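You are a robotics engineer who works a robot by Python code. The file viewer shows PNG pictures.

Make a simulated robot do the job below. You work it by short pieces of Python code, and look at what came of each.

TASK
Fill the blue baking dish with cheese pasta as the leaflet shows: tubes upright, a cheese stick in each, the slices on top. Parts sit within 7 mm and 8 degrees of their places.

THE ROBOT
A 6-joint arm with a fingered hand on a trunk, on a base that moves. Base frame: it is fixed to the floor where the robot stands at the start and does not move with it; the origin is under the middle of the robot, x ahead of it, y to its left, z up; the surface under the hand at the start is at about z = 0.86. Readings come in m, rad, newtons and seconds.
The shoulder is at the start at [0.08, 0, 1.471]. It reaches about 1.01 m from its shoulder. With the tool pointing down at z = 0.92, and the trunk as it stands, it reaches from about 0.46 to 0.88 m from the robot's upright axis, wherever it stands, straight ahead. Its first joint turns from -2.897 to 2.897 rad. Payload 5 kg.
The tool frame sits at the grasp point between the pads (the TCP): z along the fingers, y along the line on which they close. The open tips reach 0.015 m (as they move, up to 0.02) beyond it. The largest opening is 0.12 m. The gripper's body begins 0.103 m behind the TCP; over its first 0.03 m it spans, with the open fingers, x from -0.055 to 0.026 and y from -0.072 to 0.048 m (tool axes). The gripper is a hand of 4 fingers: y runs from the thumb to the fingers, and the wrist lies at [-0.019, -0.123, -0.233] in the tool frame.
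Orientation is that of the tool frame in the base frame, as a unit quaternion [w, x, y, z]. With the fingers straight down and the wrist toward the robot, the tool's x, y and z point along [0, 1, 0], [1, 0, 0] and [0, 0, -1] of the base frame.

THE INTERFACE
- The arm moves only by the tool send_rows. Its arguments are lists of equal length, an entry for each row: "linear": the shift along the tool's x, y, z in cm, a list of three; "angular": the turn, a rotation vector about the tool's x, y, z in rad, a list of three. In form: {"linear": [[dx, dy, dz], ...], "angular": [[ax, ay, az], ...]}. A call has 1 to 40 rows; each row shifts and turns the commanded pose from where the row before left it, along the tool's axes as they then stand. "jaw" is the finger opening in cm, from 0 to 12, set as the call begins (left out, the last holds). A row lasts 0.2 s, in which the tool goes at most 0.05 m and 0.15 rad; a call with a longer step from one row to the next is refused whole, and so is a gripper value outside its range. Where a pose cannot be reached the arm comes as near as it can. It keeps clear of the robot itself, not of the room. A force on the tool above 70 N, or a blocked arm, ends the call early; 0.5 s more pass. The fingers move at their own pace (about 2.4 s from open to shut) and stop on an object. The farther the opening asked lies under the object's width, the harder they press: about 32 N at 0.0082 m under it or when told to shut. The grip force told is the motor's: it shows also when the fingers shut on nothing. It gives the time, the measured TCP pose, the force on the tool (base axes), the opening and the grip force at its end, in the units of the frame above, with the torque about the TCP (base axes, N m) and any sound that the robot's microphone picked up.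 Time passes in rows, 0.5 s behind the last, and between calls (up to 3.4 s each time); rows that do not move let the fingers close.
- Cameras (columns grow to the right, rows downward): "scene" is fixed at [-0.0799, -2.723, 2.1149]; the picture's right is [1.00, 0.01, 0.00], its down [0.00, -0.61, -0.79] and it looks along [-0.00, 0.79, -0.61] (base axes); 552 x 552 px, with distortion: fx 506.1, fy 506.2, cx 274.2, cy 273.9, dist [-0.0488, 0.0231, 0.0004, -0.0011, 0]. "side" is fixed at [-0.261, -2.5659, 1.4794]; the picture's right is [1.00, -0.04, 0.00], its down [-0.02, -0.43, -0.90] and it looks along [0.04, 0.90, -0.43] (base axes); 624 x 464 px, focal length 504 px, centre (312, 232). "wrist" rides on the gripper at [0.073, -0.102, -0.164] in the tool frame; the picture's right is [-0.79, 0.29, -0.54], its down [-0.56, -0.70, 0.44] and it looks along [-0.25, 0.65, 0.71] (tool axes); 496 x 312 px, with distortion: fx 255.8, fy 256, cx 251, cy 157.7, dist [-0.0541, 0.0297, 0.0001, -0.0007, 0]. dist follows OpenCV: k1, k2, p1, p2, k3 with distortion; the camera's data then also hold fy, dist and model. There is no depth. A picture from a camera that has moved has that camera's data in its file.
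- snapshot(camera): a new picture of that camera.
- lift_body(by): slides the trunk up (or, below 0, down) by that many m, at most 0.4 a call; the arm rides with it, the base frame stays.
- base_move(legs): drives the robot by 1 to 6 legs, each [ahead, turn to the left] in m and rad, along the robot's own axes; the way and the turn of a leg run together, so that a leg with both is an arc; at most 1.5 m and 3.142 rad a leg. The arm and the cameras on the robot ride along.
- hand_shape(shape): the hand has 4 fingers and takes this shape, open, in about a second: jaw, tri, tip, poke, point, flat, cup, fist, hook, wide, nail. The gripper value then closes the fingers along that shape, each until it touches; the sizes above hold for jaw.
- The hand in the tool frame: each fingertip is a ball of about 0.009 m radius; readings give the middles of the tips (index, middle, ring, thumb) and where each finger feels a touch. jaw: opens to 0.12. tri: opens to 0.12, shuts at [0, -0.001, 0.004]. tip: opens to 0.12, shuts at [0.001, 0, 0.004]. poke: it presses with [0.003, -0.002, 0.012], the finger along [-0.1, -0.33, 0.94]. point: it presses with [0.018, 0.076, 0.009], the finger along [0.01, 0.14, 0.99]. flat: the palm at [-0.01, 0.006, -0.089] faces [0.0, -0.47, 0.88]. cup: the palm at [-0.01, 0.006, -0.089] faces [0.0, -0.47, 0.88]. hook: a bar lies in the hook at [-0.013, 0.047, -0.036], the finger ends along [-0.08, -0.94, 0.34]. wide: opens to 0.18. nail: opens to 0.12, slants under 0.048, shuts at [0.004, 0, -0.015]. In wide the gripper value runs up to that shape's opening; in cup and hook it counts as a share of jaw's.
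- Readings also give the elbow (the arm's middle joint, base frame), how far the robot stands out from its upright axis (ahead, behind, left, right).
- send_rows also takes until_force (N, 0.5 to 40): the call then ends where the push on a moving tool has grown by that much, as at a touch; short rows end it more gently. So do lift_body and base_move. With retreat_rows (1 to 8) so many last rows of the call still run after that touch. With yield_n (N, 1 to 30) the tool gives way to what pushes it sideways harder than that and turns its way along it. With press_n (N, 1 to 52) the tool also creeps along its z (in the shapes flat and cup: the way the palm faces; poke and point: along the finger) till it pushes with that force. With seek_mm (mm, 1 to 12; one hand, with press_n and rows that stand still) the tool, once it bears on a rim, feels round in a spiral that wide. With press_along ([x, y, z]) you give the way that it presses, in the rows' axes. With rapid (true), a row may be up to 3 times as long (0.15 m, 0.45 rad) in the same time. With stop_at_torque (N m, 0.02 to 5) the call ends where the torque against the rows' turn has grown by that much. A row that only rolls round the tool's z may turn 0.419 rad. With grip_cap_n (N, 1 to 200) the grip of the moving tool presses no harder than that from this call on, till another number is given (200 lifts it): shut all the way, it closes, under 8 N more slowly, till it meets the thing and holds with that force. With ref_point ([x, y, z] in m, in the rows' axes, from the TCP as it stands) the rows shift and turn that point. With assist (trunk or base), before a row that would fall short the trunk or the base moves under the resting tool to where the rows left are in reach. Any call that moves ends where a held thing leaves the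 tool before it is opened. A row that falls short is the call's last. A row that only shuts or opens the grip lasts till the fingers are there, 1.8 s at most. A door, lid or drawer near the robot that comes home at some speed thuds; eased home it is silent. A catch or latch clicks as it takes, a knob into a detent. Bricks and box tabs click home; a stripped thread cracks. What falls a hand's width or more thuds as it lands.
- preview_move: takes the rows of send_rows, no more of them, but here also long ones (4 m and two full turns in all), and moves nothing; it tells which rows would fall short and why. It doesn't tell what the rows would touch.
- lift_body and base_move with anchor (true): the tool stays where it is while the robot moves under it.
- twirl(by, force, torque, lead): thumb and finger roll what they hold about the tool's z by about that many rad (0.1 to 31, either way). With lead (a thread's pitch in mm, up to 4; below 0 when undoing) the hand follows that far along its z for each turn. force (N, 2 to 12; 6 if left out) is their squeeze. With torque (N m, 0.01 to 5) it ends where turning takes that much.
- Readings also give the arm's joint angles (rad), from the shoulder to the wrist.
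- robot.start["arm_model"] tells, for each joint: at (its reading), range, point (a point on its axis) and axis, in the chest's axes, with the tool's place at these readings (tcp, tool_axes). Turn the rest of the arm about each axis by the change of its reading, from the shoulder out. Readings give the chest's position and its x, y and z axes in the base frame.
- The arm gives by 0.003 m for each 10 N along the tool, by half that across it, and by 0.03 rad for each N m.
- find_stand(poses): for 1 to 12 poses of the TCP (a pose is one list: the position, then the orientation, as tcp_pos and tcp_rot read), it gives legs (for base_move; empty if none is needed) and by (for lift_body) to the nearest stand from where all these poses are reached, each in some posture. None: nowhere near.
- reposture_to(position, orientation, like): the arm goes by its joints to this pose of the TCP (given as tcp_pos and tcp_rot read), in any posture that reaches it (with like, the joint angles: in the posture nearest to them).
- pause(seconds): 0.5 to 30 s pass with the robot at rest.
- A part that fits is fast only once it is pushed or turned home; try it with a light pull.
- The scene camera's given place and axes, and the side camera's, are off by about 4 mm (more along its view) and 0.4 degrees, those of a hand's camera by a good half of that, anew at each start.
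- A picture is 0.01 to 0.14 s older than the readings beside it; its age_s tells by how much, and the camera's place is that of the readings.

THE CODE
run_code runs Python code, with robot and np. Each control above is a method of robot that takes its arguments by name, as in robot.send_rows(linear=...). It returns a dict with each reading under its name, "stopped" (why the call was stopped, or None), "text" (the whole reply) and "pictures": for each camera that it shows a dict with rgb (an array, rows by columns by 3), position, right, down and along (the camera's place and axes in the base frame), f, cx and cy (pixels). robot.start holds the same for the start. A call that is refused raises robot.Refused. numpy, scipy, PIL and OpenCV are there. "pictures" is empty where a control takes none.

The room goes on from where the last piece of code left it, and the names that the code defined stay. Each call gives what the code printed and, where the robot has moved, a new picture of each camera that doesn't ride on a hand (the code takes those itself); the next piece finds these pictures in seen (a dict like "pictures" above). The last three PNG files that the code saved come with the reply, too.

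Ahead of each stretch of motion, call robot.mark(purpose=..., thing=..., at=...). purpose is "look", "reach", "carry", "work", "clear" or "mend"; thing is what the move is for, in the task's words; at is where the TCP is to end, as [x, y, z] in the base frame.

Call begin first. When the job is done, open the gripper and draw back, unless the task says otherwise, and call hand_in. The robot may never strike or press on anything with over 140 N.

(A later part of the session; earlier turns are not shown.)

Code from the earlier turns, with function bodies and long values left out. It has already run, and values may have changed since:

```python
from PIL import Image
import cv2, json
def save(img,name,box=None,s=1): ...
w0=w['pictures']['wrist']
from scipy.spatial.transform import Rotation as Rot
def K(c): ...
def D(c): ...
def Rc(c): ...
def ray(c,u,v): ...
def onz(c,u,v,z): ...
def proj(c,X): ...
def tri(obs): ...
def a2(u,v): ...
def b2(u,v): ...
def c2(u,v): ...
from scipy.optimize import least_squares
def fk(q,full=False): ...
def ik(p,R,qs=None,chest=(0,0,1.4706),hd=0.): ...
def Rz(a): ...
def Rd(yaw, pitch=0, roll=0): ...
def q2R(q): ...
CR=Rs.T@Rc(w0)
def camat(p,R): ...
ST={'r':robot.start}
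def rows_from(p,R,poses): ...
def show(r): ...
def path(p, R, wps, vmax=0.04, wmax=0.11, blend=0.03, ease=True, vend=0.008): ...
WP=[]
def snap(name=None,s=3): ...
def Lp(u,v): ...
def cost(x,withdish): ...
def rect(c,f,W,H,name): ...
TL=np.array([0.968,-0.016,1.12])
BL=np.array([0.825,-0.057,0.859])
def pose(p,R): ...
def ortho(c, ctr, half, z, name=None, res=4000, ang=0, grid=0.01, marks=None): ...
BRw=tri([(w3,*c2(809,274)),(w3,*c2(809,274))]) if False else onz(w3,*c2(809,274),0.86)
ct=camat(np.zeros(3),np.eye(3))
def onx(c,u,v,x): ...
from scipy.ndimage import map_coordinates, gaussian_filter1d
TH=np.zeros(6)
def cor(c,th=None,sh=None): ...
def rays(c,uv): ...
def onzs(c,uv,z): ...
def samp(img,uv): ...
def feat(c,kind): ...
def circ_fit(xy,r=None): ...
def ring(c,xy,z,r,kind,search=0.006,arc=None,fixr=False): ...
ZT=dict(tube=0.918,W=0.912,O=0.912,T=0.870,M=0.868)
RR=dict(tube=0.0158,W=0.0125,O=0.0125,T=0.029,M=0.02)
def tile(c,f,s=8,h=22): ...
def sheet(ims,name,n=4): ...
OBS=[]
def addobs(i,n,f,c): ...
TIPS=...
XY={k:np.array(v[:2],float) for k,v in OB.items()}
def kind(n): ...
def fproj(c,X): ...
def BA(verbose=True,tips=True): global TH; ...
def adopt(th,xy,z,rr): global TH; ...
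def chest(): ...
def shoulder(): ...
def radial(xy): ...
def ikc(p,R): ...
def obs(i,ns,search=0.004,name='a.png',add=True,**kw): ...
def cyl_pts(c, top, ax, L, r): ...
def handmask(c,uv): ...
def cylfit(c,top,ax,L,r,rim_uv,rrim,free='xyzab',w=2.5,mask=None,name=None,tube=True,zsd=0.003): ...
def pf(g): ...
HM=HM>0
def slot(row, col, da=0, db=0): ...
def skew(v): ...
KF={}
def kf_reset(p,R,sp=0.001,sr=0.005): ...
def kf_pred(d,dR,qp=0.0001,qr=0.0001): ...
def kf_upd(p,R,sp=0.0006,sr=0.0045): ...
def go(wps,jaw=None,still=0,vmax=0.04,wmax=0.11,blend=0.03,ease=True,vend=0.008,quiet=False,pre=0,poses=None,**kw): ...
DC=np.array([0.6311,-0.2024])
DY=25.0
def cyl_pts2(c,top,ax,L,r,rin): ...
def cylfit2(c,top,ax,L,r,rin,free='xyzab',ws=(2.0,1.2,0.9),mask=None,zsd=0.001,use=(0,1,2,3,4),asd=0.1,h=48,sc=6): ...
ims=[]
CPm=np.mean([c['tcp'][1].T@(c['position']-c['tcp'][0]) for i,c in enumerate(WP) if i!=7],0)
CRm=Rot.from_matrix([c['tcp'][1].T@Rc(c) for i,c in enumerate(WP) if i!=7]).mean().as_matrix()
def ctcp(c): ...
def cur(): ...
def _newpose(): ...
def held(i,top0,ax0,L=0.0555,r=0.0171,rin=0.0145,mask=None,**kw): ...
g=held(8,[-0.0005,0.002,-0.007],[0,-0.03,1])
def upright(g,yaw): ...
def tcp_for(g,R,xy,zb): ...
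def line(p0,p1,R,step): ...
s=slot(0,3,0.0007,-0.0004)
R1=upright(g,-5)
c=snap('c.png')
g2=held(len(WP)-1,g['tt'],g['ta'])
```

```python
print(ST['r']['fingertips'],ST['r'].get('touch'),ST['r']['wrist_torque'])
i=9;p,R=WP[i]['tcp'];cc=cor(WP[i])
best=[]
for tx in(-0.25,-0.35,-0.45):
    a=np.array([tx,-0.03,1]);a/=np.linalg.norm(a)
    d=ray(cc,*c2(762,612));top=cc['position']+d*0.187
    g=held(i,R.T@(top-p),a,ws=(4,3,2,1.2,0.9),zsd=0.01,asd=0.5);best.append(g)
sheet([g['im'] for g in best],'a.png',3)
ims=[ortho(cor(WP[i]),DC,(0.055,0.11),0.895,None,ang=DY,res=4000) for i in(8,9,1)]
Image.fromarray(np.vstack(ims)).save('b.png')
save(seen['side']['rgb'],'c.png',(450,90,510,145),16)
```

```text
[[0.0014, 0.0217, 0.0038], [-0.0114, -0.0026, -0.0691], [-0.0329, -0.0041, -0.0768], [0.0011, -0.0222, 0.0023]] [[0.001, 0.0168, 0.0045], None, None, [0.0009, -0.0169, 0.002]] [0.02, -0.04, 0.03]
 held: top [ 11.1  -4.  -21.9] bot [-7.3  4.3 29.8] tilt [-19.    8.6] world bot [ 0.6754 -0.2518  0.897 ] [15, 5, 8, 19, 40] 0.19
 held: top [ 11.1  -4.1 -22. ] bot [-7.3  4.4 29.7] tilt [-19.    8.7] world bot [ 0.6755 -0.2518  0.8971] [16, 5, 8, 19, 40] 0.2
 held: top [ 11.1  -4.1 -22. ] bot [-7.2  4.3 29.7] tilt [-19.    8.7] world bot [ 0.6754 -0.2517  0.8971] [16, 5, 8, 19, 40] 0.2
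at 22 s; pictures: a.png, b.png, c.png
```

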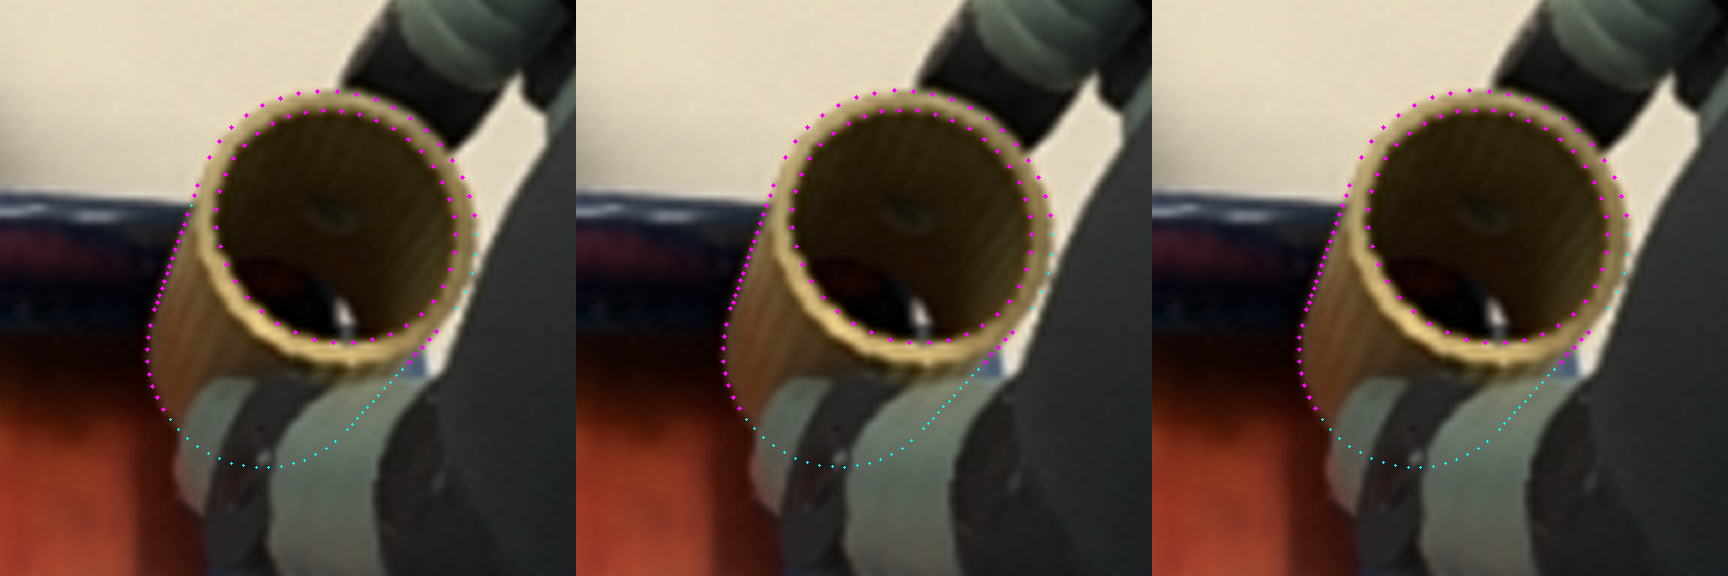

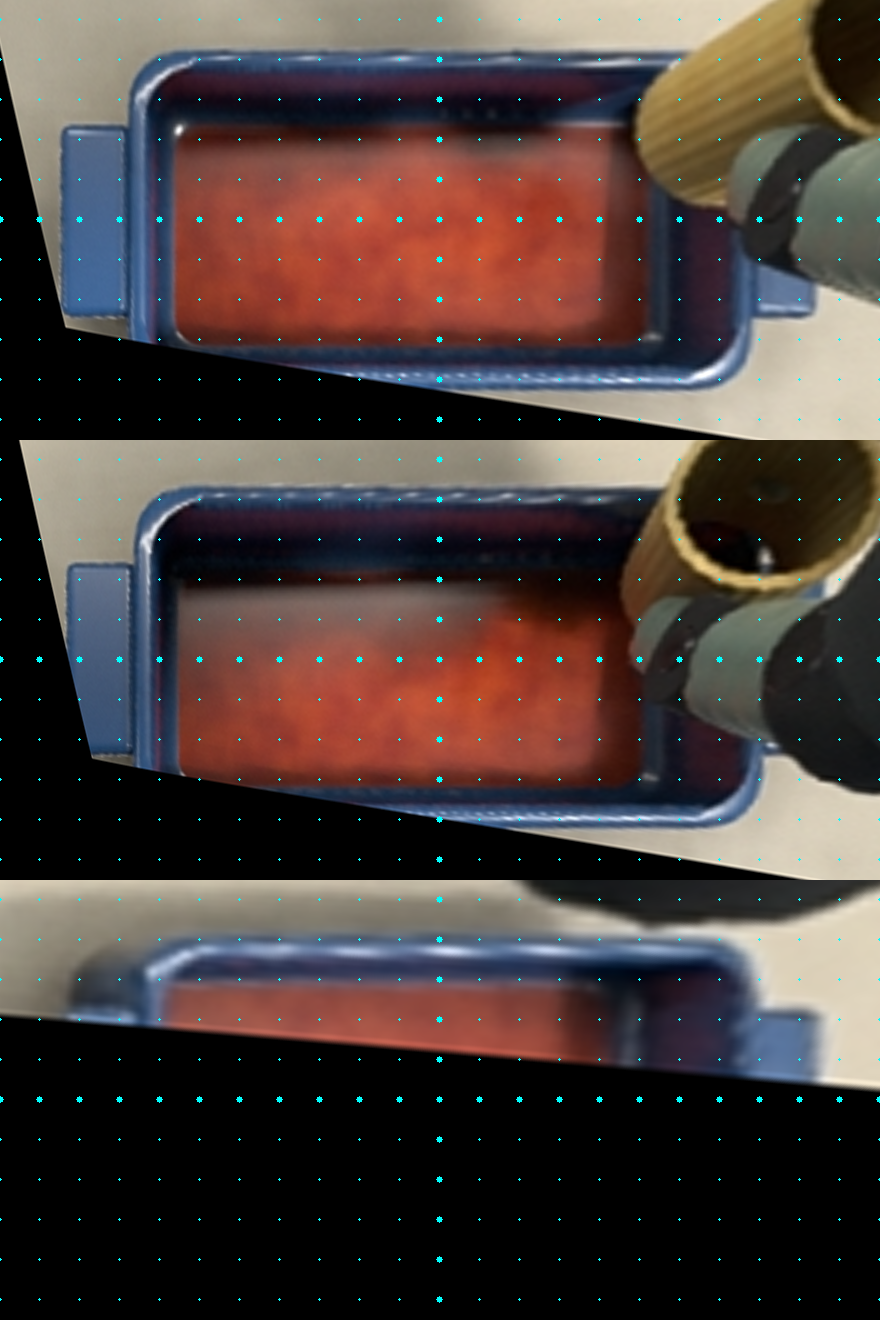

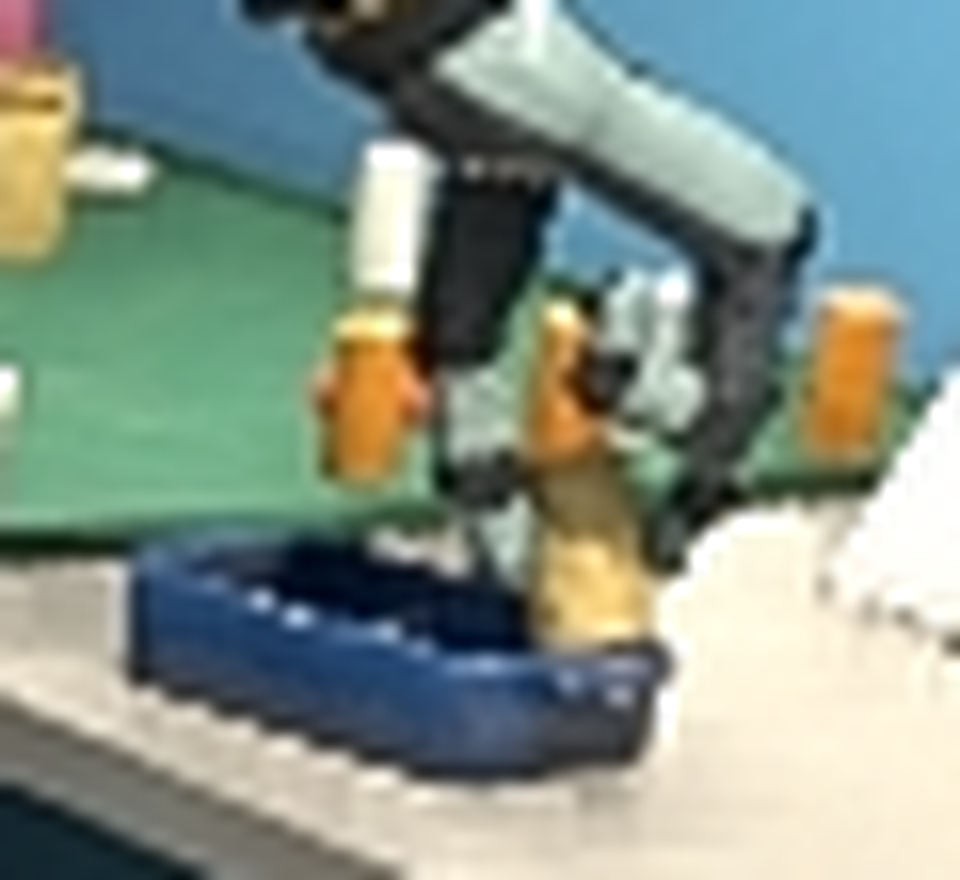

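```python
def dpt(a,b,z,dc=None,dy=None):
    dc=DC if dc is None else dc;dy=DY if dy is None else dy
    a,b=np.broadcast_arrays(np.array(a,float),np.array(b,float));return np.c_[a.ravel(),b.ravel(),0*a.ravel()]@Rz(dy).T+[dc[0],dc[1],z]
def todish(X,dc=None,dy=None):
    dc=DC if dc is None else dc;dy=DY if dy is None else dy
    X=np.atleast_2d(X);return (X[:,:2]-dc)@Rz(dy)[:2,:2]
def edge_pts(c,side,pos,ts,z,fe,sign,w=0.004):
    # side 'a': edge at a=pos running along b ; 'b': edge at b=pos running along a. finds the steepest rise (sign) of feature fe going outward
    out=[];s=np.arange(-w,w,0.0001)*np.sign(pos)
    for t in ts:
        X=dpt(pos+s,t,z) if side=='a' else dpt(t,pos+s,z);uv=fproj(c,X)
        if uv[:,0].min()<1 or uv[:,1].max()>310.5: continue
        G=sign*np.gradient(gaussian_filter1d(samp(fe,uv),4,mode='nearest'));j=np.argmax(G)
        if 3<j<len(s)-4: out.append(uv[j])
    return np.array(out)
def lab(c): return cv2.cvtColor(c['rgb'],cv2.COLOR_RGB2LAB).astype(float)
mm=lambda a,b,n:np.linspace(a,b,n)/1000
EO=[]
for i,lst in {1:[('a',.041,mm(-55,55,20)),('b',-.079,mm(24,29,4))],3:[('a',.0424,mm(-60,40,20)),('b',-.078,np.r_[mm(25,29,4),mm(-29,-25,4)])],
   8:[('a',.0424,mm(-55,58,20)),('a',-.0424,mm(-60,-8,12)),('b',-.078,mm(-30,-26,5)),('b',.078,np.r_[mm(25,29,4),mm(-29,-25,4)])],
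   9:[('a',.0424,mm(-48,58,20)),('a',-.042,mm(-62,-15,12)),('b',-.0805,mm(-29,-26,4)),('b',.076,mm(25,29,4))]}.items():
    cc=cor(WP[i]);fe=lab(cc)[...,2]+0.3*lab(cc)[...,0]
    for side,pos,ts in lst:
        uv=edge_pts(cc,side,pos,ts,0.895,fe,1);d=todish(onzs(cc,uv,0.895))[:,0 if side=='a' else 1];print('rim',i,side,len(uv),np.round(1000*np.median(d),2),np.round(1000*d.std(),2));EO.append((i,'rim',side,np.sign(pos),uv))
for i,lst in {1:[('b',.093,[])],3:[('b',-.0945,mm(-18,18,10)),('a',.024,mm(-91,-84,5))],8:[('b',.094,mm(-18,18,10)),('a',.024,mm(82,91,5)),('a',-.024,mm(82,91,5)),('a',-.024,mm(-91,-83,5)),('b',-.0945,mm(-21,-17,4))]}.items():
    pass
for i,lst in {1:[('b',-.0665,mm(22,28,5))],3:[('b',-.0665,mm(-15,15,10))],8:[('a',.031,mm(-30,55,14)),('a',-.031,mm(-55,55,14)),('b',-.0665,mm(-22,15,10)),('b',.0665,mm(-20,20,10))],9:[('a',-.031,mm(-55,45,14)),('b',-.068,mm(-22,-5,8)),('b',.065,mm(-20,20,10))]}.items():
    cc=cor(WP[i]);L_=lab(cc);fe=L_[...,2]+L_[...,1]
    for side,pos,ts in lst:
        uv=edge_pts(cc,side,pos,ts,0.866,fe,-1,0.007);d=todish(onzs(cc,uv,0.866))[:,0 if side=='a' else 1];print('floor',i,side,len(uv),np.round(1000*np.median(d),2),np.round(1000*d.std(),2));EO.append((i,'floor',side,np.sign(pos),uv))
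def dres(x,dbg=False):
    res=[]
    for i,k,side,sg,uv in EO:
        cc=cor(WP[i]);dc=x[:2]+(x[9:11] if i==9 else 0);dy=(x[2]+(x[11] if i==9 else 0))*1000;ha,hb,z=(x[3:6] if k=='rim' else x[6:9]);j=0 if side=='a' else 1
        d=sg*todish(onzs(cc,uv,z),dc,dy)[:,j];co=sg*todish(cc['position'],dc,dy)[0,j];sl=(d-co)/(cc['position'][2]-z)
        e=d-(ha,hb)[j]-(0.0022*np.sqrt(1+sl**2) if k=='rim' else 0);res.append(e/0.0003/np.sqrt(len(e)/3))
        if dbg: print(i,k,side,sg,np.round(1000*e.mean(),2))
    return np.concatenate(res+[x[9:12]/0.005])
x0=np.r_[DC,DY/1000,0.04,0.075,0.897,0.031,0.066,0.868,0,0,0]
s_=least_squares(dres,x0,x_scale=0.001,loss='soft_l1');dres(s_.x,True);print(s_.x,np.sqrt(np.diag(np.linalg.inv(s_.jac.T@s_.jac))))
```

```text
rim 1 a 20 41.04 0.21
rim 1 b 4 -78.99 0.7
rim 3 a 20 42.92 0.12
rim 3 b 8 -77.92 0.13
rim 8 a 20 42.11 0.76
rim 8 a 7 -42.47 1.14
rim 8 b 5 -78.0 0.12
rim 8 b 7 77.89 0.67
rim 9 a 20 43.05 0.13
rim 9 a 5 -42.01 0.05
rim 9 b 4 -80.66 0.08
rim 9 b 3 72.49 1.91
floor 1 b 5 -63.34 1.57
floor 3 b 10 -66.17 0.24
floor 8 a 14 30.51 0.29
floor 8 a 10 -31.18 0.08
floor 8 b 10 -65.55 0.25
floor 8 b 10 66.79 0.07
floor 9 a 7 -30.81 0.1
floor 9 b 8 -67.81 0.14
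floor 9 b 10 65.44 0.12
1 rim a 1.0 -0.46
1 rim b -1.0 -0.59
3 rim a 1.0 0.44
3 rim b -1.0 0.28
8 rim a 1.0 -0.34
8 rim a -1.0 -0.28
8 rim b -1.0 -0.2
8 rim b 1.0 0.1
9 rim a 1.0 0.01
9 rim a -1.0 0.08
9 rim b -1.0 0.03
9 rim b 1.0 -1.85
1 floor b -1.0 -1.13
3 floor b -1.0 0.3
8 floor a 1.0 0.17
8 floor a -1.0 -0.08
8 floor b -1.0 -0.26
8 floor b 1.0 -0.29
9 floor a -1.0 -0.08
9 floor b -1.0 0.11
9 floor b 1.0 0.27
[ 0.6305 -0.2021  0.025   0.0396  0.0748  0.8974  0.0308  0.0666  0.8657  0.0013 -0.0015 -0.0002] [0.0001 0.0001 0.0001 0.0001 0.0002 0.0004 0.0001 0.0002 0.0007 0.0002 0.0002 0.0002]
at 22 s; pictures: none, as the robot has not moved
```

```python
DC=s_.x[:2]+s_.x[9:11];DY=24.9;print(DC)
g=best[1];p,R=cur()
s=slot(0,2,-0.004,0);R1=upright(g,-55);p1=tcp_for(g,R1,s,0.915);print(p1,ikc(p1,R1),ikc(tcp_for(g,R1,s,0.866),R1))
L,A=rows_from(KF['p'],KF['R'],path(KF['p'],KF['R'],[(p+[0,0,0.022],R),(p1+[0,0,0.004],R1),(tcp_for(g,R1,s,0.866),R1)],0.02,0.12,0.008))
print(robot.preview_move(linear=L,angular=A)['text'])
```

```text
[ 0.6317 -0.2036]
[ 0.6497 -0.2162  0.9458] (array([ 1.381 ,  0.2659,  0.    ,  1.6779,  0.1255, -1.3749,  0.4319]), np.float64(7.832749530723734e-11)) (array([ 1.381 ,  0.2429,  0.    ,  1.5646,  0.1302, -1.2396,  0.4139]), np.float64(5.722411647564934e-10))
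every row is in reach
fingertips at the last pose, as now bent (base frame): [[0.664, -0.232, 0.889], [0.627, -0.241, 0.957], [0.607, -0.253, 0.958], [0.638, -0.197, 0.897]]
at 22 s; pictures: scene, side
```

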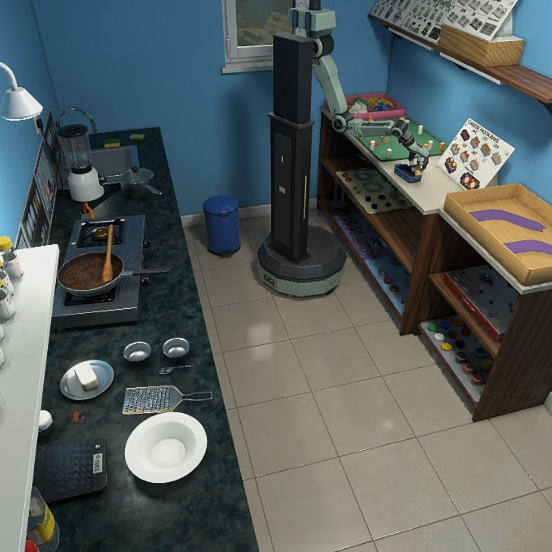

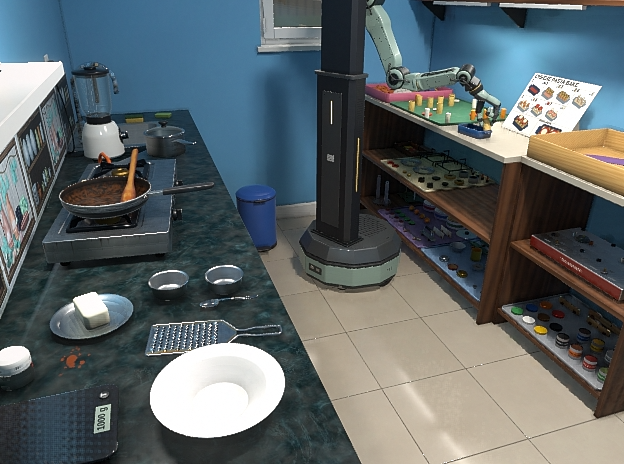

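```python
KF['P'][:3,:3]+=np.eye(3)*0.002**2
robot.mark(purpose='mend',thing='pasta tube',at=tcp_for(g,R1,slot(0,2),0.866).tolist())
r=go([(p+[-0.002,0.004,0.022],R),(p1,R1)],vmax=0.02,wmax=0.12,blend=0.008,still=1)
print(r['fingertips'],r.get('touch'))
c=snap('c.png');g2=held(len(WP)-1,g['tt'],g['ta'],ws=(4,3,2,1.2,0.9),zsd=0.003,asd=0.3);print(g2['bot'][:2]-s,g2['ax']);sheet([g2['im']],'a.png',1)
_=ortho(cor(c),DC,(0.055,0.11),0.8974,'b.png',ang=DY,res=5000)
```

```text
t 25.2 stop None tcp [0.6497, -0.2175, 0.9455] F [0.4, 0.1, -0.2] gap 0.0298 grip 7.7 | err mm [-0.3 -1.7 -0.4] deg [ 0.03  0.15 -0.01] rows 12
[[0.0014, 0.0217, 0.0038], [-0.0114, -0.0026, -0.0691], [-0.0334, -0.0052, -0.0777], [0.001, -0.0214, 0.0025]] [[0.0003, 0.0175, 0.0049], None, None, [0.0011, -0.017, 0.0015]]
wrist pic 10
 held: top [ 10.3  -3.  -22.8] bot [-6.1  3.5 29.8] tilt [-17.    6.7] world bot [ 0.652  -0.2144  0.915 ] [16, 3, 10, 16, 40] 0.18
[ 0.     -0.0004] [ 0.0069  0.0509 -0.9987]
at 25 s; pictures: scene, side, c.png, a.png, b.png
```

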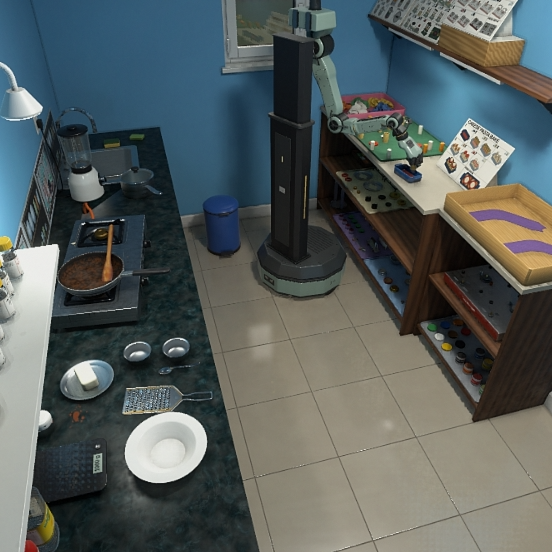

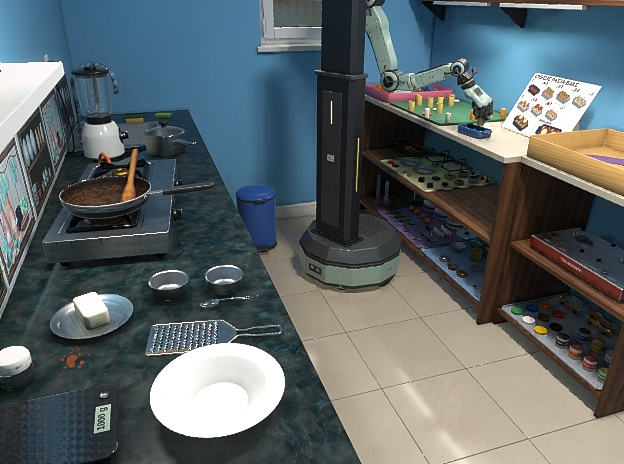

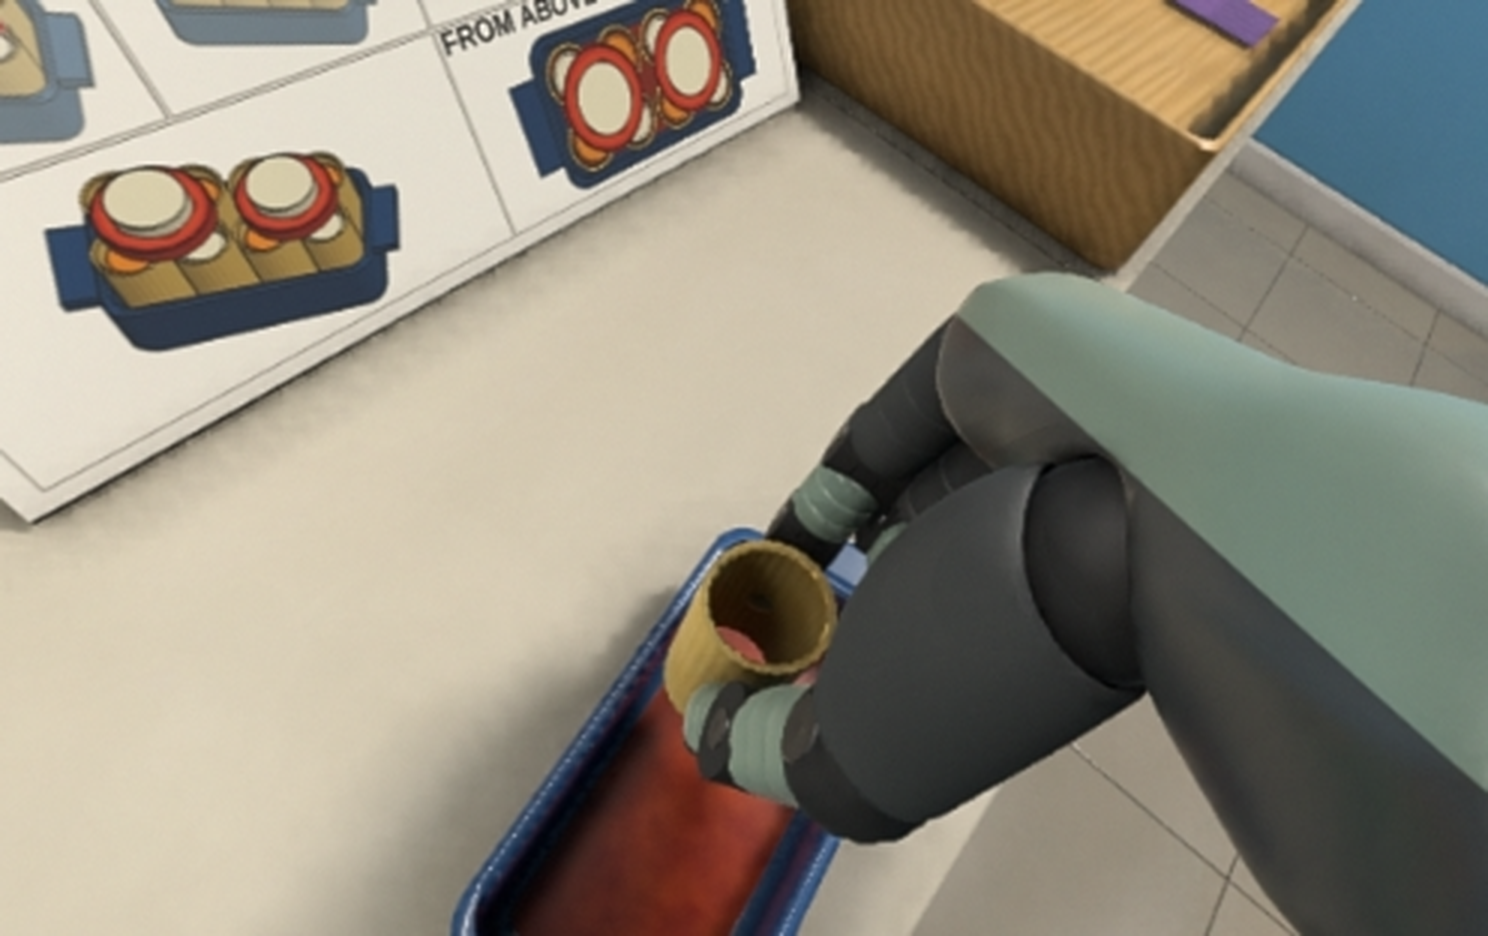

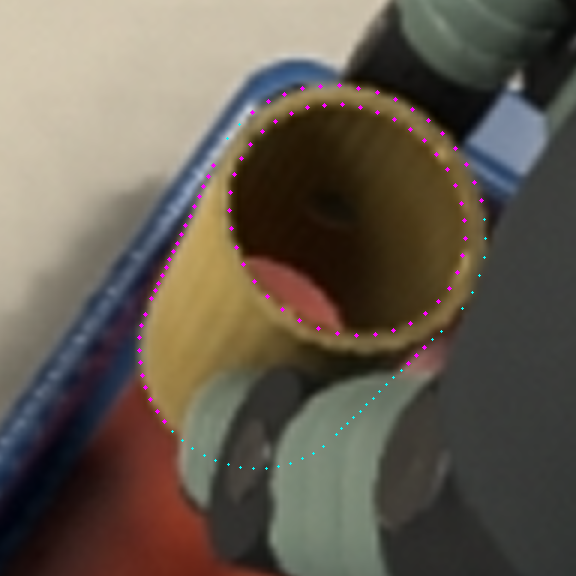

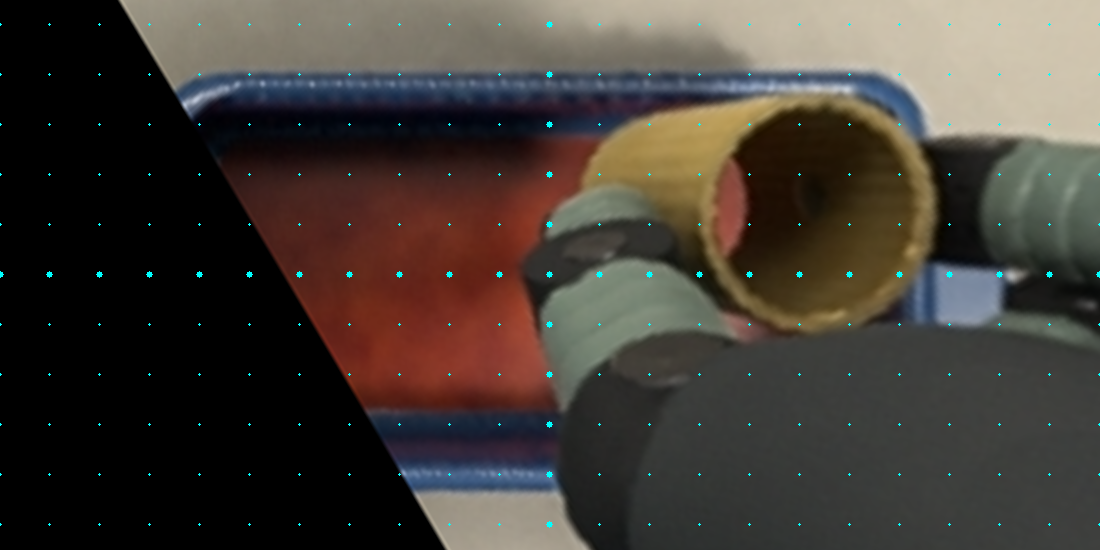

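```python
HAND=np.zeros((312,496),np.uint8);cv2.fillPoly(HAND,[np.array([(200,215),(245,172),(272,138),(312,98),(335,84),(370,86),(440,115),(495,128),(495,311),(200,311)])],1)
LW,LH=640,450
def Lpl(u,v): return TL+u*(BRw-BL)+v*(BL-TL)
BL=tri([(cor(WP[1]),*c2(684,591)),(cor(WP[2]),*c2(72,605)),(cor(WP[8]),*c2(332,185)),(cor(WP[10]),*c2(32,523))]);print(BL);BL=BL[0]
BRw=tri([(cor(WP[3]),*c2(809,274)),(cor(WP[10]),*c2(800,102))]);print(BRw);BRw=BRw[0];BRw[2]=BL[2];BRw=onz(cor(WP[3]),*c2(809,274),BL[2])
TRw=tri([(cor(WP[2]),*c2(965,166)),(cor(WP[8]),*c2(1354,32))]);print(TRw)
TL=onz(cor(WP[1]),*c2(915,222),1.121);print(TL,TL+BRw-BL)
uu,vv=np.meshgrid(np.linspace(0,1,LW),np.linspace(0,1,LH));XL=Lpl(uu.reshape(-1,1),vv.reshape(-1,1))
def lrect(i):
    cc=cor(WP[i]);uv=fproj(cc,XL).reshape(LH,LW,2).astype(np.float32)
    g=cv2.remap(cv2.cvtColor(WP[i]['rgb'],cv2.COLOR_RGB2GRAY).astype(np.float32),uv[...,0],uv[...,1],cv2.INTER_CUBIC)
    m=cv2.remap((1-HAND).astype(np.float32),uv[...,0],uv[...,1],cv2.INTER_LINEAR)>0.99
    return cv2.GaussianBlur(g,(0,0),1.5),m
def ltracks(pics,hw=16,sr=7):
    RI={i:lrect(i) for i in pics};tr=[]
    ref=np.zeros((LH,LW),np.float32)
    for i in pics[::-1]: ref[RI[i][1]]=RI[i][0][RI[i][1]]
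    pts=cv2.goodFeaturesToTrack(ref,150,0.03,22,blockSize=15)[:,0].astype(int)
    for x,y in pts:
        if min(x,y)<hw+sr or x>=LW-hw-sr or y>=LH-hw-sr: continue
        vis=[i for i in pics if RI[i][1][y-hw-sr:y+hw+sr+1,x-hw-sr:x+hw+sr+1].all()]
        if len(vis)<2: continue
        T=RI[vis[0]][0][y-hw:y+hw+1,x-hw:x+hw+1];o=[]
        for i in vis:
            M=cv2.matchTemplate(RI[i][0][y-hw-sr:y+hw+sr+1,x-hw-sr:x+hw+sr+1],T,cv2.TM_CCOEFF_NORMED);j,k=np.unravel_index(M.argmax(),M.shape)
            if M.max()<0.93 or min(j,k)==0 or max(j,k)==2*sr: continue
            Z=M[j-1:j+2,k-1:k+2];gr=np.array([Z[1,2]-Z[1,0],Z[2,1]-Z[0,1]])/2;H=np.array([[Z[1,2]-2*Z[1,1]+Z[1,0],(Z[2,2]-Z[2,0]-Z[0,2]+Z[0,0])/4],[0,Z[2,1]-2*Z[1,1]+Z[0,1]]]);H[1,0]=H[0,1]
            d=-np.linalg.solve(H,gr)+[k-sr,j-sr] if i!=vis[0] else np.zeros(2)
            o.append((i,fproj(cor(WP[i]),Lpl((x+d[0])/(LW-1),(y+d[1])/(LH-1)))[0]))
        if len(o)>=2: tr.append(o)
    return tr
TRK=ltracks([2,8,3,9,10]);print(len(TRK),{i:sum(any(a==i for a,_ in o) for o in TRK) for i in[2,8,3,9,10]})
def BA2(verbose=False,spose=(0.0001,0.0003),tips=True):
    names=sorted({o['n'] for o in OBS});pics=sorted({o['i'] for o in OBS}|{a for o in TRK for a,_ in o});zk=lambda n:{'O':'W'}.get(kind(n),kind(n));kinds=sorted({zk(n) for n in names})
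    ti=np.array([k for k,o in enumerate(TRK) for _ in o]);tp=np.array([a for o in TRK for a,_ in o]);tuv=np.array([b for o in TRK for _,b in o])
    tn=np.c_[cv2.undistortPoints(tuv.reshape(-1,1,2),K(w0),D(w0))[:,0],np.ones(len(tuv))];tn/=np.linalg.norm(tn,axis=1)[:,None];cnt=np.bincount(ti)
    n0=np.cross(BRw-BL,TL-BL);n0/=np.linalg.norm(n0);e1=(BRw-BL)/np.linalg.norm(BRw-BL);e2=np.cross(n0,e1)
    def unpack(x):
        th=x[:6];pl=x[6:9];j=9;xy={n:x[j+2*a:j+2*a+2] for a,n in enumerate(names)};j+=2*len(names)
        z={k:x[j+a] for a,k in enumerate(kinds)};j+=len(kinds);rr={k:x[j+a] for a,k in enumerate(kinds)};j+=len(kinds)
        dp={i:x[j+6*a:j+6*a+6] for a,i in enumerate(pics)};return th,xy,z,rr,dp,pl
    def f(x,dbg=False):
        th,xy,z,rr,dp,pl=unpack(x);res=[th[:3]/0.0025,th[3:]/0.0045];cams={}
        for i in pics: cams[i]=cor(WP[i],th+dp[i]);res+=[dp[i][:3]/spose[0],dp[i][3:]/spose[1]]
        for o in OBS:
            X=np.r_[xy[o['n']],z[zk(o['n'])]];c=cams[o['i']];e=fproj(c,X)[0]-o['uv'];dd=np.linalg.norm(X-c['position']);er=(o['ar']*dd-rr[zk(o['n'])])/dd*256
            res+=[e/0.15,[er/0.15]]
            if dbg: print(o['i'],o['n'],np.round(e,2),round(er,2))
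        n=n0+pl[0]*e1+pl[1]*e2;Xs=np.zeros((len(ti),3))
        for i in set(tp):
            m=tp==i;d=tn[m]@Rc(cams[i]).T;o=cams[i]['position'];Xs[m]=o+d*(((BL+pl[2]*n0-o)@n)/(d@n))[:,None]
        Xm=np.stack([np.bincount(ti,Xs[:,k])/cnt for k in range(3)],1)[ti];e=np.zeros((len(ti),2))
        for i in set(tp): m=tp==i;e[m]=fproj(cams[i],Xm[m])-tuv[m]
        res.append(e.ravel()/0.15)
        if dbg: print('leaflet rms',e.std())
        for k in kinds: res.append([(z[k]-ZT[k])/0.01])
        for X,uv,s in TIPS:
            e=fproj(cor(ct,th),X)[0]-uv
            if tips: res.append(e/s/1.5)
            if dbg: print('tip',e)
        return np.concatenate(res)
    x0=np.r_[TH,0,0,0,np.concatenate([XY[n] for n in names]),[ZT[k] for k in kinds],[RR[k] for k in kinds],np.zeros(6*len(pics))]
    r=least_squares(f,x0,x_scale=0.001,loss='soft_l1',f_scale=1.5,max_nfev=30)
    th,xy,z,rr,dp,pl=unpack(r.x);sd=np.sqrt(np.diag(np.linalg.inv(r.jac.T@r.jac)));s=unpack(sd)
    if verbose: f(r.x,True)
    print('cost',r.cost,'th',th*1000,'sd',s[0]*1000);print('z',{k:(round(float(z[k]),4),round(float(s[2][k]),4)) for k in z},'r',{k:round(float(v),4) for k,v in rr.items()})
    print({n:np.round(v,4).tolist() for n,v in xy.items()})
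    return th,xy,z,rr
_=BA2(False,tips=False)
th,xy,z,rr=BA2(True)
```

```text
(array([ 0.8242, -0.0521,  0.8671]), [array([-0.1,  0. ]), array([0. , 0.6]), array([ 0.1, -0.1]), array([-0.7, -0.4])])
(array([ 0.9194, -0.4541,  0.8713]), [array([-0.3,  0.3]), array([ 0.1, -0.5])])
(array([ 1.0702, -0.4221,  1.1266]), [array([0., 0.]), array([-0., -0.])])
[ 0.9806 -0.0182  1.121 ] [ 1.0823 -0.4248  1.121 ]
59 {2: 49, 8: 48, 3: 18, 9: 34, 10: 26}
cost 55.276637596886886 th [-1.9466 -1.4971 -1.5219  2.4949 -1.6598  3.5403] sd [0.4834 0.383  0.6367 0.7929 0.7281 0.7699]
z {'M': (0.868, 0.01), 'T': (0.8749, 0.0012), 'W': (0.9162, 0.0008), 'tube': (0.9215, 0.0008)} r {'M': 0.0203, 'T': 0.0289, 'W': 0.0126, 'tube': 0.0159}
{'A': [0.7429, 0.5493], 'B': [0.7194, 0.4806], 'C': [0.6521, 0.4783], 'D': [0.58, 0.4387], 'E': [0.5287, 0.5008], 'F': [0.7704, 0.3291], 'M1': [0.7953, 0.6098], 'M2': [0.5933, 0.3394], 'O1': [0.902, 0.1322], 'O2': [0.7967, 0.1094], 'O3': [0.7254, 0.1033], 'T1': [0.7725, 0.2032], 'W1': [0.8355, 0.4054], 'W2': [0.8376, 0.1562], 'W3': [0.5663, 0.0315]}
0 A [ 0. -0.] -0.0
0 B [ 0.13 -0.11] -0.01
0 C [ 0. -0.] -0.02
0 D [-0.  0.] 0.0
0 E [-0. -0.] -0.0
0 F [0.11 0.05] 0.03
0 W1 [0.04 0.05] -0.14
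0 M1 [-0.  0.] 0.06
0 M2 [ 0. -0.] -0.05
1 F [-0.02 -0.04] -0.05
1 W1 [-0.08 -0.12] 0.07
1 T1 [-0.12  0.15] 0.08
1 W2 [0.01 0.03] 0.09
1 O1 [ 0. -0.] -0.05
1 O2 [ 0. -0.] -0.01
1 O3 [ 0. -0.] -0.05
1 W3 [ 0. -0.] -0.03
4 F [ 0.11 -0.08] -0.04
4 W1 [0.1  0.02] 0.02
4 T1 [ 0.09 -0.06] -0.05
5 F [0.13 0.04] -0.08
5 B [-0.2  -0.06] -0.24
5 W1 [ 0.14 -0.  ] -0.04
5 W2 [-0.02 -0.01] 0.15
6 F [-0.41  0.03] 0.16
6 W1 [-0.18  0.03] -0.0
6 B [0.1  0.08] 0.15
leaflet rms 0.04604597581103489
tip [-0.0146 -1.0151]
tip [1.4161 0.1572]
cost 56.05662588143788 th [-1.8227 -1.6036 -1.6325  2.4265 -1.7414  3.5725] sd [0.437  0.3702 0.6065 0.7861 0.7197 0.758 ]
z {'M': (0.868, 0.01), 'T': (0.8751, 0.0012), 'W': (0.9164, 0.0007), 'tube': (0.9216, 0.0007)} r {'M': 0.0203, 'T': 0.0289, 'W': 0.0126, 'tube': 0.0159}
{'A': [0.743, 0.5493], 'B': [0.7194, 0.4806], 'C': [0.6521, 0.4783], 'D': [0.58, 0.4387], 'E': [0.5287, 0.5009], 'F': [0.7704, 0.3291], 'M1': [0.7954, 0.6099], 'M2': [0.5933, 0.3393], 'O1': [0.902, 0.1322], 'O2': [0.7967, 0.1094], 'O3': [0.7254, 0.1033], 'T1': [0.7725, 0.2032], 'W1': [0.8355, 0.4054], 'W2': [0.8376, 0.1562], 'W3': [0.5663, 0.0315]}
at 25 s; pictures: none, as the robot has not moved
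```

```python
adopt(th,xy,z,rr)
i=10;cc=cor(WP[i]);fe=lab(cc)[...,2]+0.3*lab(cc)[...,0];L_=lab(cc);ff=L_[...,2]+L_[...,1]
EO=[e for e in EO if e[0]!=10 and not(e[0]==9 and e[1]=='rim' and e[2]=='b' and e[3]>0)]
for k,side,pos,ts in [('rim','a',.0405,mm(-58,58,24)),('rim','a',-.0434,mm(2,22,8)),('floor','a',-.032,mm(-2,25,8))]:
    uv=edge_pts(cc,side,pos,ts,0.8974 if k=='rim' else 0.866,fe if k=='rim' else ff,1 if k=='rim' else -1);EO.append((i,k,side,np.sign(pos),uv));print(len(uv))
def dres(x,dbg=False):
    res=[]
    for i,k,side,sg,uv in EO:
        cc=cor(WP[i]);off=x[9:12] if i==9 else (x[12:15] if i==10 else np.zeros(3));dc=x[:2]+off[:2];dy=(x[2]+off[2])*1000;ha,hb,z=(x[3:6] if k=='rim' else x[6:9]);j=0 if side=='a' else 1
        d=sg*todish(onzs(cc,uv,z),dc,dy)[:,j];co=sg*todish(cc['position'],dc,dy)[0,j];sl=(d-co)/(cc['position'][2]-z)
        e=d-(ha,hb)[j]-(0.0022*np.sqrt(1+sl**2) if k=='rim' else 0);res.append(e/0.0003/np.sqrt(len(e)/3))
        if dbg: print(i,k,side,sg,np.round(1000*np.median(e),2))
    return np.concatenate(res+[x[9:15]/0.005])
s_=least_squares(dres,np.r_[s_.x[:12],0,0,0],x_scale=0.001,loss='soft_l1');dres(s_.x,True);print(s_.x,np.sqrt(np.diag(np.linalg.inv(s_.jac.T@s_.jac))))
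DC=s_.x[:2]+s_.x[9:11]
ims=[ortho(cor(WP[i]),DC,(0.055,0.11),s_.x[5],None,ang=DY,res=5000) for i in(9,10)]
Image.fromarray(np.vstack(ims)).save('b.png')
g=held(8,[-0.0005,0.002,-0.008],[0,-0.03,1])
g2=held(10,g2['tt'],g2['ta'],zsd=0.003,asd=0.3)
```

```text
24
8
8
1 rim a 1.0 -0.64
1 rim b -1.0 -0.68
3 rim a 1.0 0.73
3 rim b -1.0 0.31
8 rim a 1.0 -0.14
8 rim a -1.0 0.1
8 rim b -1.0 -0.22
8 rim b 1.0 0.11
9 rim a 1.0 0.0
9 rim a -1.0 0.02
9 rim b -1.0 -0.01
1 floor b -1.0 -2.7
3 floor b -1.0 0.36
8 floor a 1.0 0.22
8 floor a -1.0 -0.03
8 floor b -1.0 -0.31
8 floor b 1.0 -0.27
9 floor a -1.0 -0.06
9 floor b -1.0 0.12
9 floor b 1.0 0.09
10 rim a 1.0 -0.05
10 rim a -1.0 0.08
10 floor a -1.0 -0.04
[ 0.6294 -0.2014  0.0249  0.0395  0.0746  0.8987  0.0306  0.0662  0.8674  0.001  -0.0013 -0.0001 -0.     -0.     -0.    ] [0.0001 0.0001 0.0001 0.0001 0.0002 0.0005 0.0001 0.0002 0.0007 0.0002 0.0001 0.0002 0.0021 0.0045 0.0003]
 held: top [ 0.8  0.6 -7.5] bot [ 0.5 -1.3 48. ] tilt [-0.2 -1.9] world bot [ 0.6677 -0.2441  0.921 ] [15, 0, 22, 15, 35] 0.14
 held: top [ 10.8  -3.9 -23.2] bot [-5.7  2.6 29.4] tilt [-17.    6.7] world bot [ 0.6517 -0.2136  0.9157] [16, 3, 10, 16, 40] 0.19
at 25 s; pictures: b.png
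```

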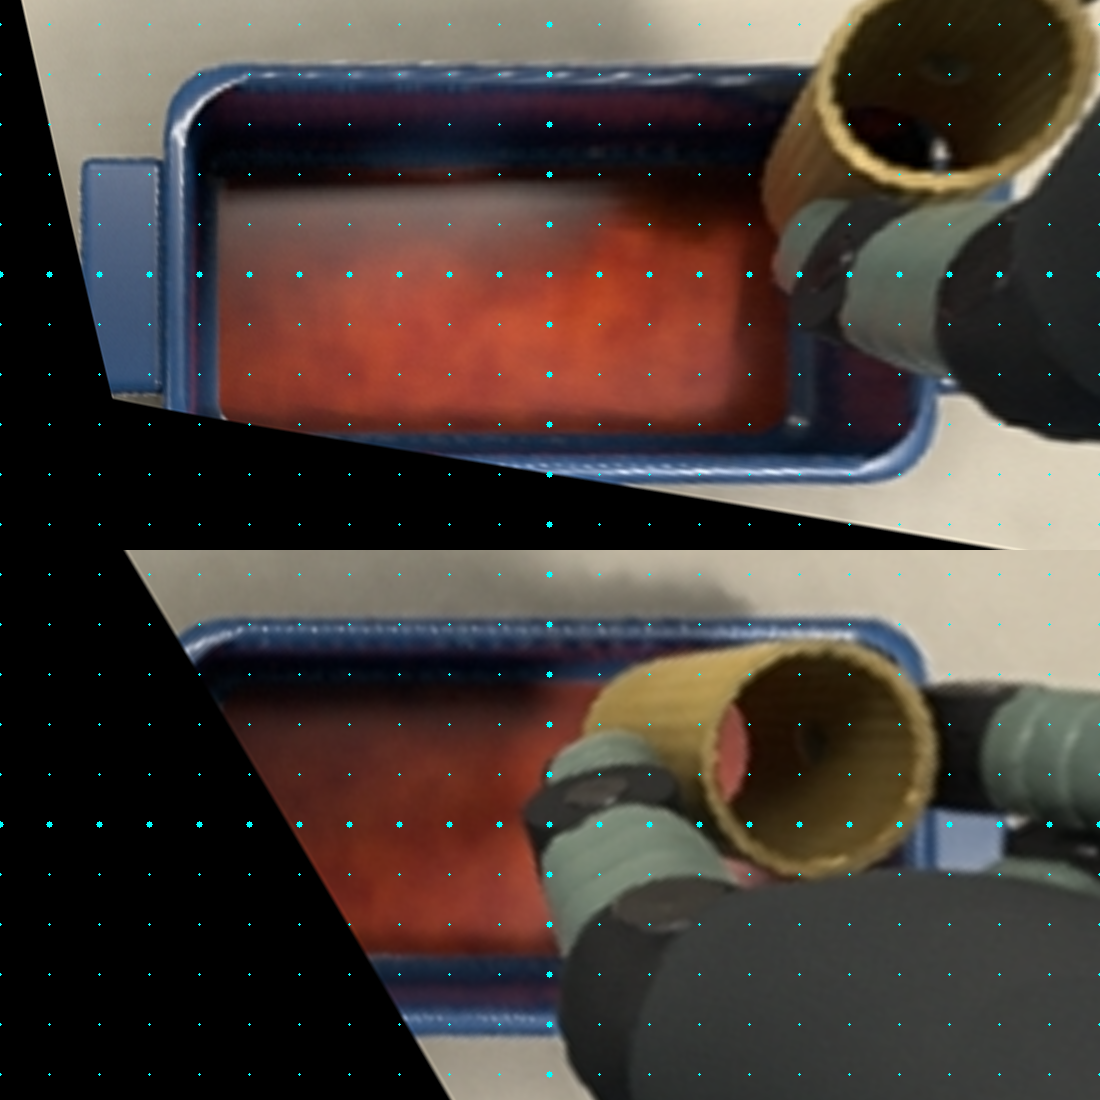

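```python
DC=s_.x[:2].copy();DY=24.9;ZF=0.8674;ZR=0.901
g=g2;R1=upright(g,-55)
def dxy(a,b): return dpt(a/1000,b/1000,0)[0,:2]
def foot_poses(g,R1,wps):
    # wps: list of (a mm,b mm,z,step); foot of the held part goes through them
    p,R=KF['p'],KF['R'];out=[]
    for a,b,z,st in wps:
        p1=tcp_for(g,R1,dxy(a,b),z);ang=Rot.from_matrix(R.T@R1).as_rotvec();n=int(np.ceil(max(np.linalg.norm(p1-p)/st,np.linalg.norm(ang)/0.03)))
        out+=[(p+(p1-p)*(k+1)/n,R@Rot.from_rotvec(ang*(k+1)/n).as_matrix()) for k in range(n)];p,R=p1,R1
    return out
def foot_now(g):
    p,R=cur();b=p+R@g['tb'];return np.r_[todish(b)[0]*1000,b[2]]
r=go(None,poses=foot_poses(g,R1,[(14,-17.7,0.905,0.005),(14.5,-17.7,0.892,0.005),(18.4,-17.7,0.872,0.005),(18.4,-17.7,0.863,0.001)]),until_force=1.5)
print(r['text']);print(foot_now(g))
c=snap('c.png');g2=held(len(WP)-1,g['tt'],g['ta'],ws=(3,2,1.2,0.9),zsd=0.002,asd=0.3);print(todish(g2['bot']),todish(g2['top']),g2['ax']);sheet([g2['im']],'a.png',1)
```

```text
t 29.0 stop stopped in row 17: the force on the tool changed by as much as was asked; the commanded pose now lies on the row's line, as far along as the tool got tcp [0.6525, -0.2102, 0.8983] F [-0.8, -0.4, 0.6] gap 0.0299 grip 7.9 | err mm [-0.2  1.6  5.9] deg [0.15 0.16 0.23] rows 21
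t: 29.0
tcp_pos: [0.6525, -0.2102, 0.8983]
tcp_rot: [-0.104, 0.94, 0.299, 0.124]
ft_force: [-0.8, -0.4, 0.6]
wrist_torque: [0.0, 0.03, 0.0]
finger_gap: 0.0299
grip_force: 7.9
shape: tip
fingertips: [[0.0014, 0.0217, 0.0038], [-0.0114, -0.0026, -0.0691], [-0.0334, -0.0052, -0.0777], [0.0012, -0.0222, 0.0036]]
touch: [[0.0003, 0.0168, 0.0055], -, -, [0.0011, -0.0165, 0.0021]]
joint angles: [1.346, 0.225, 0.0, 1.593, 0.072, -1.23, 0.436]
elbow: [0.2491, 0.0106, 1.0801]
joints allow a turn about the tool's z of: [2.094, -2.094]
trunk travel left (down, up): [-0.75, 0.09]
robot x, y, heading: [0.0848, 0.0312, 0.73]
stands out: [0.306, 0.296, 0.338, 0.62]
chest position: [0.0826, 0.0316, 1.4712]
chest axes: [[0.7453, 0.6667, 0.0], [-0.6667, 0.7453, 0.0], [0.0, 0.0, 1.0]]
stopped in row 17: the force on the tool changed by as much as was asked; the commanded pose now lies on the row's line, as far along as the tool got
[ 18.8335 -16.0926   0.8689]
wrist pic 11
 held: top [ 10.8  -4.1 -23.4] bot [-6.1  2.5 29.1] tilt [-17.5   6.8] world bot [ 0.6528 -0.2083  0.869 ] [14, 3, 9, 18, 38] 0.18
[[ 0.0183 -0.0162]] [[ 0.0189 -0.0162]] [-0.0086 -0.0038 -1.    ]
at 29 s; pictures: scene, side, c.png, a.png
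```

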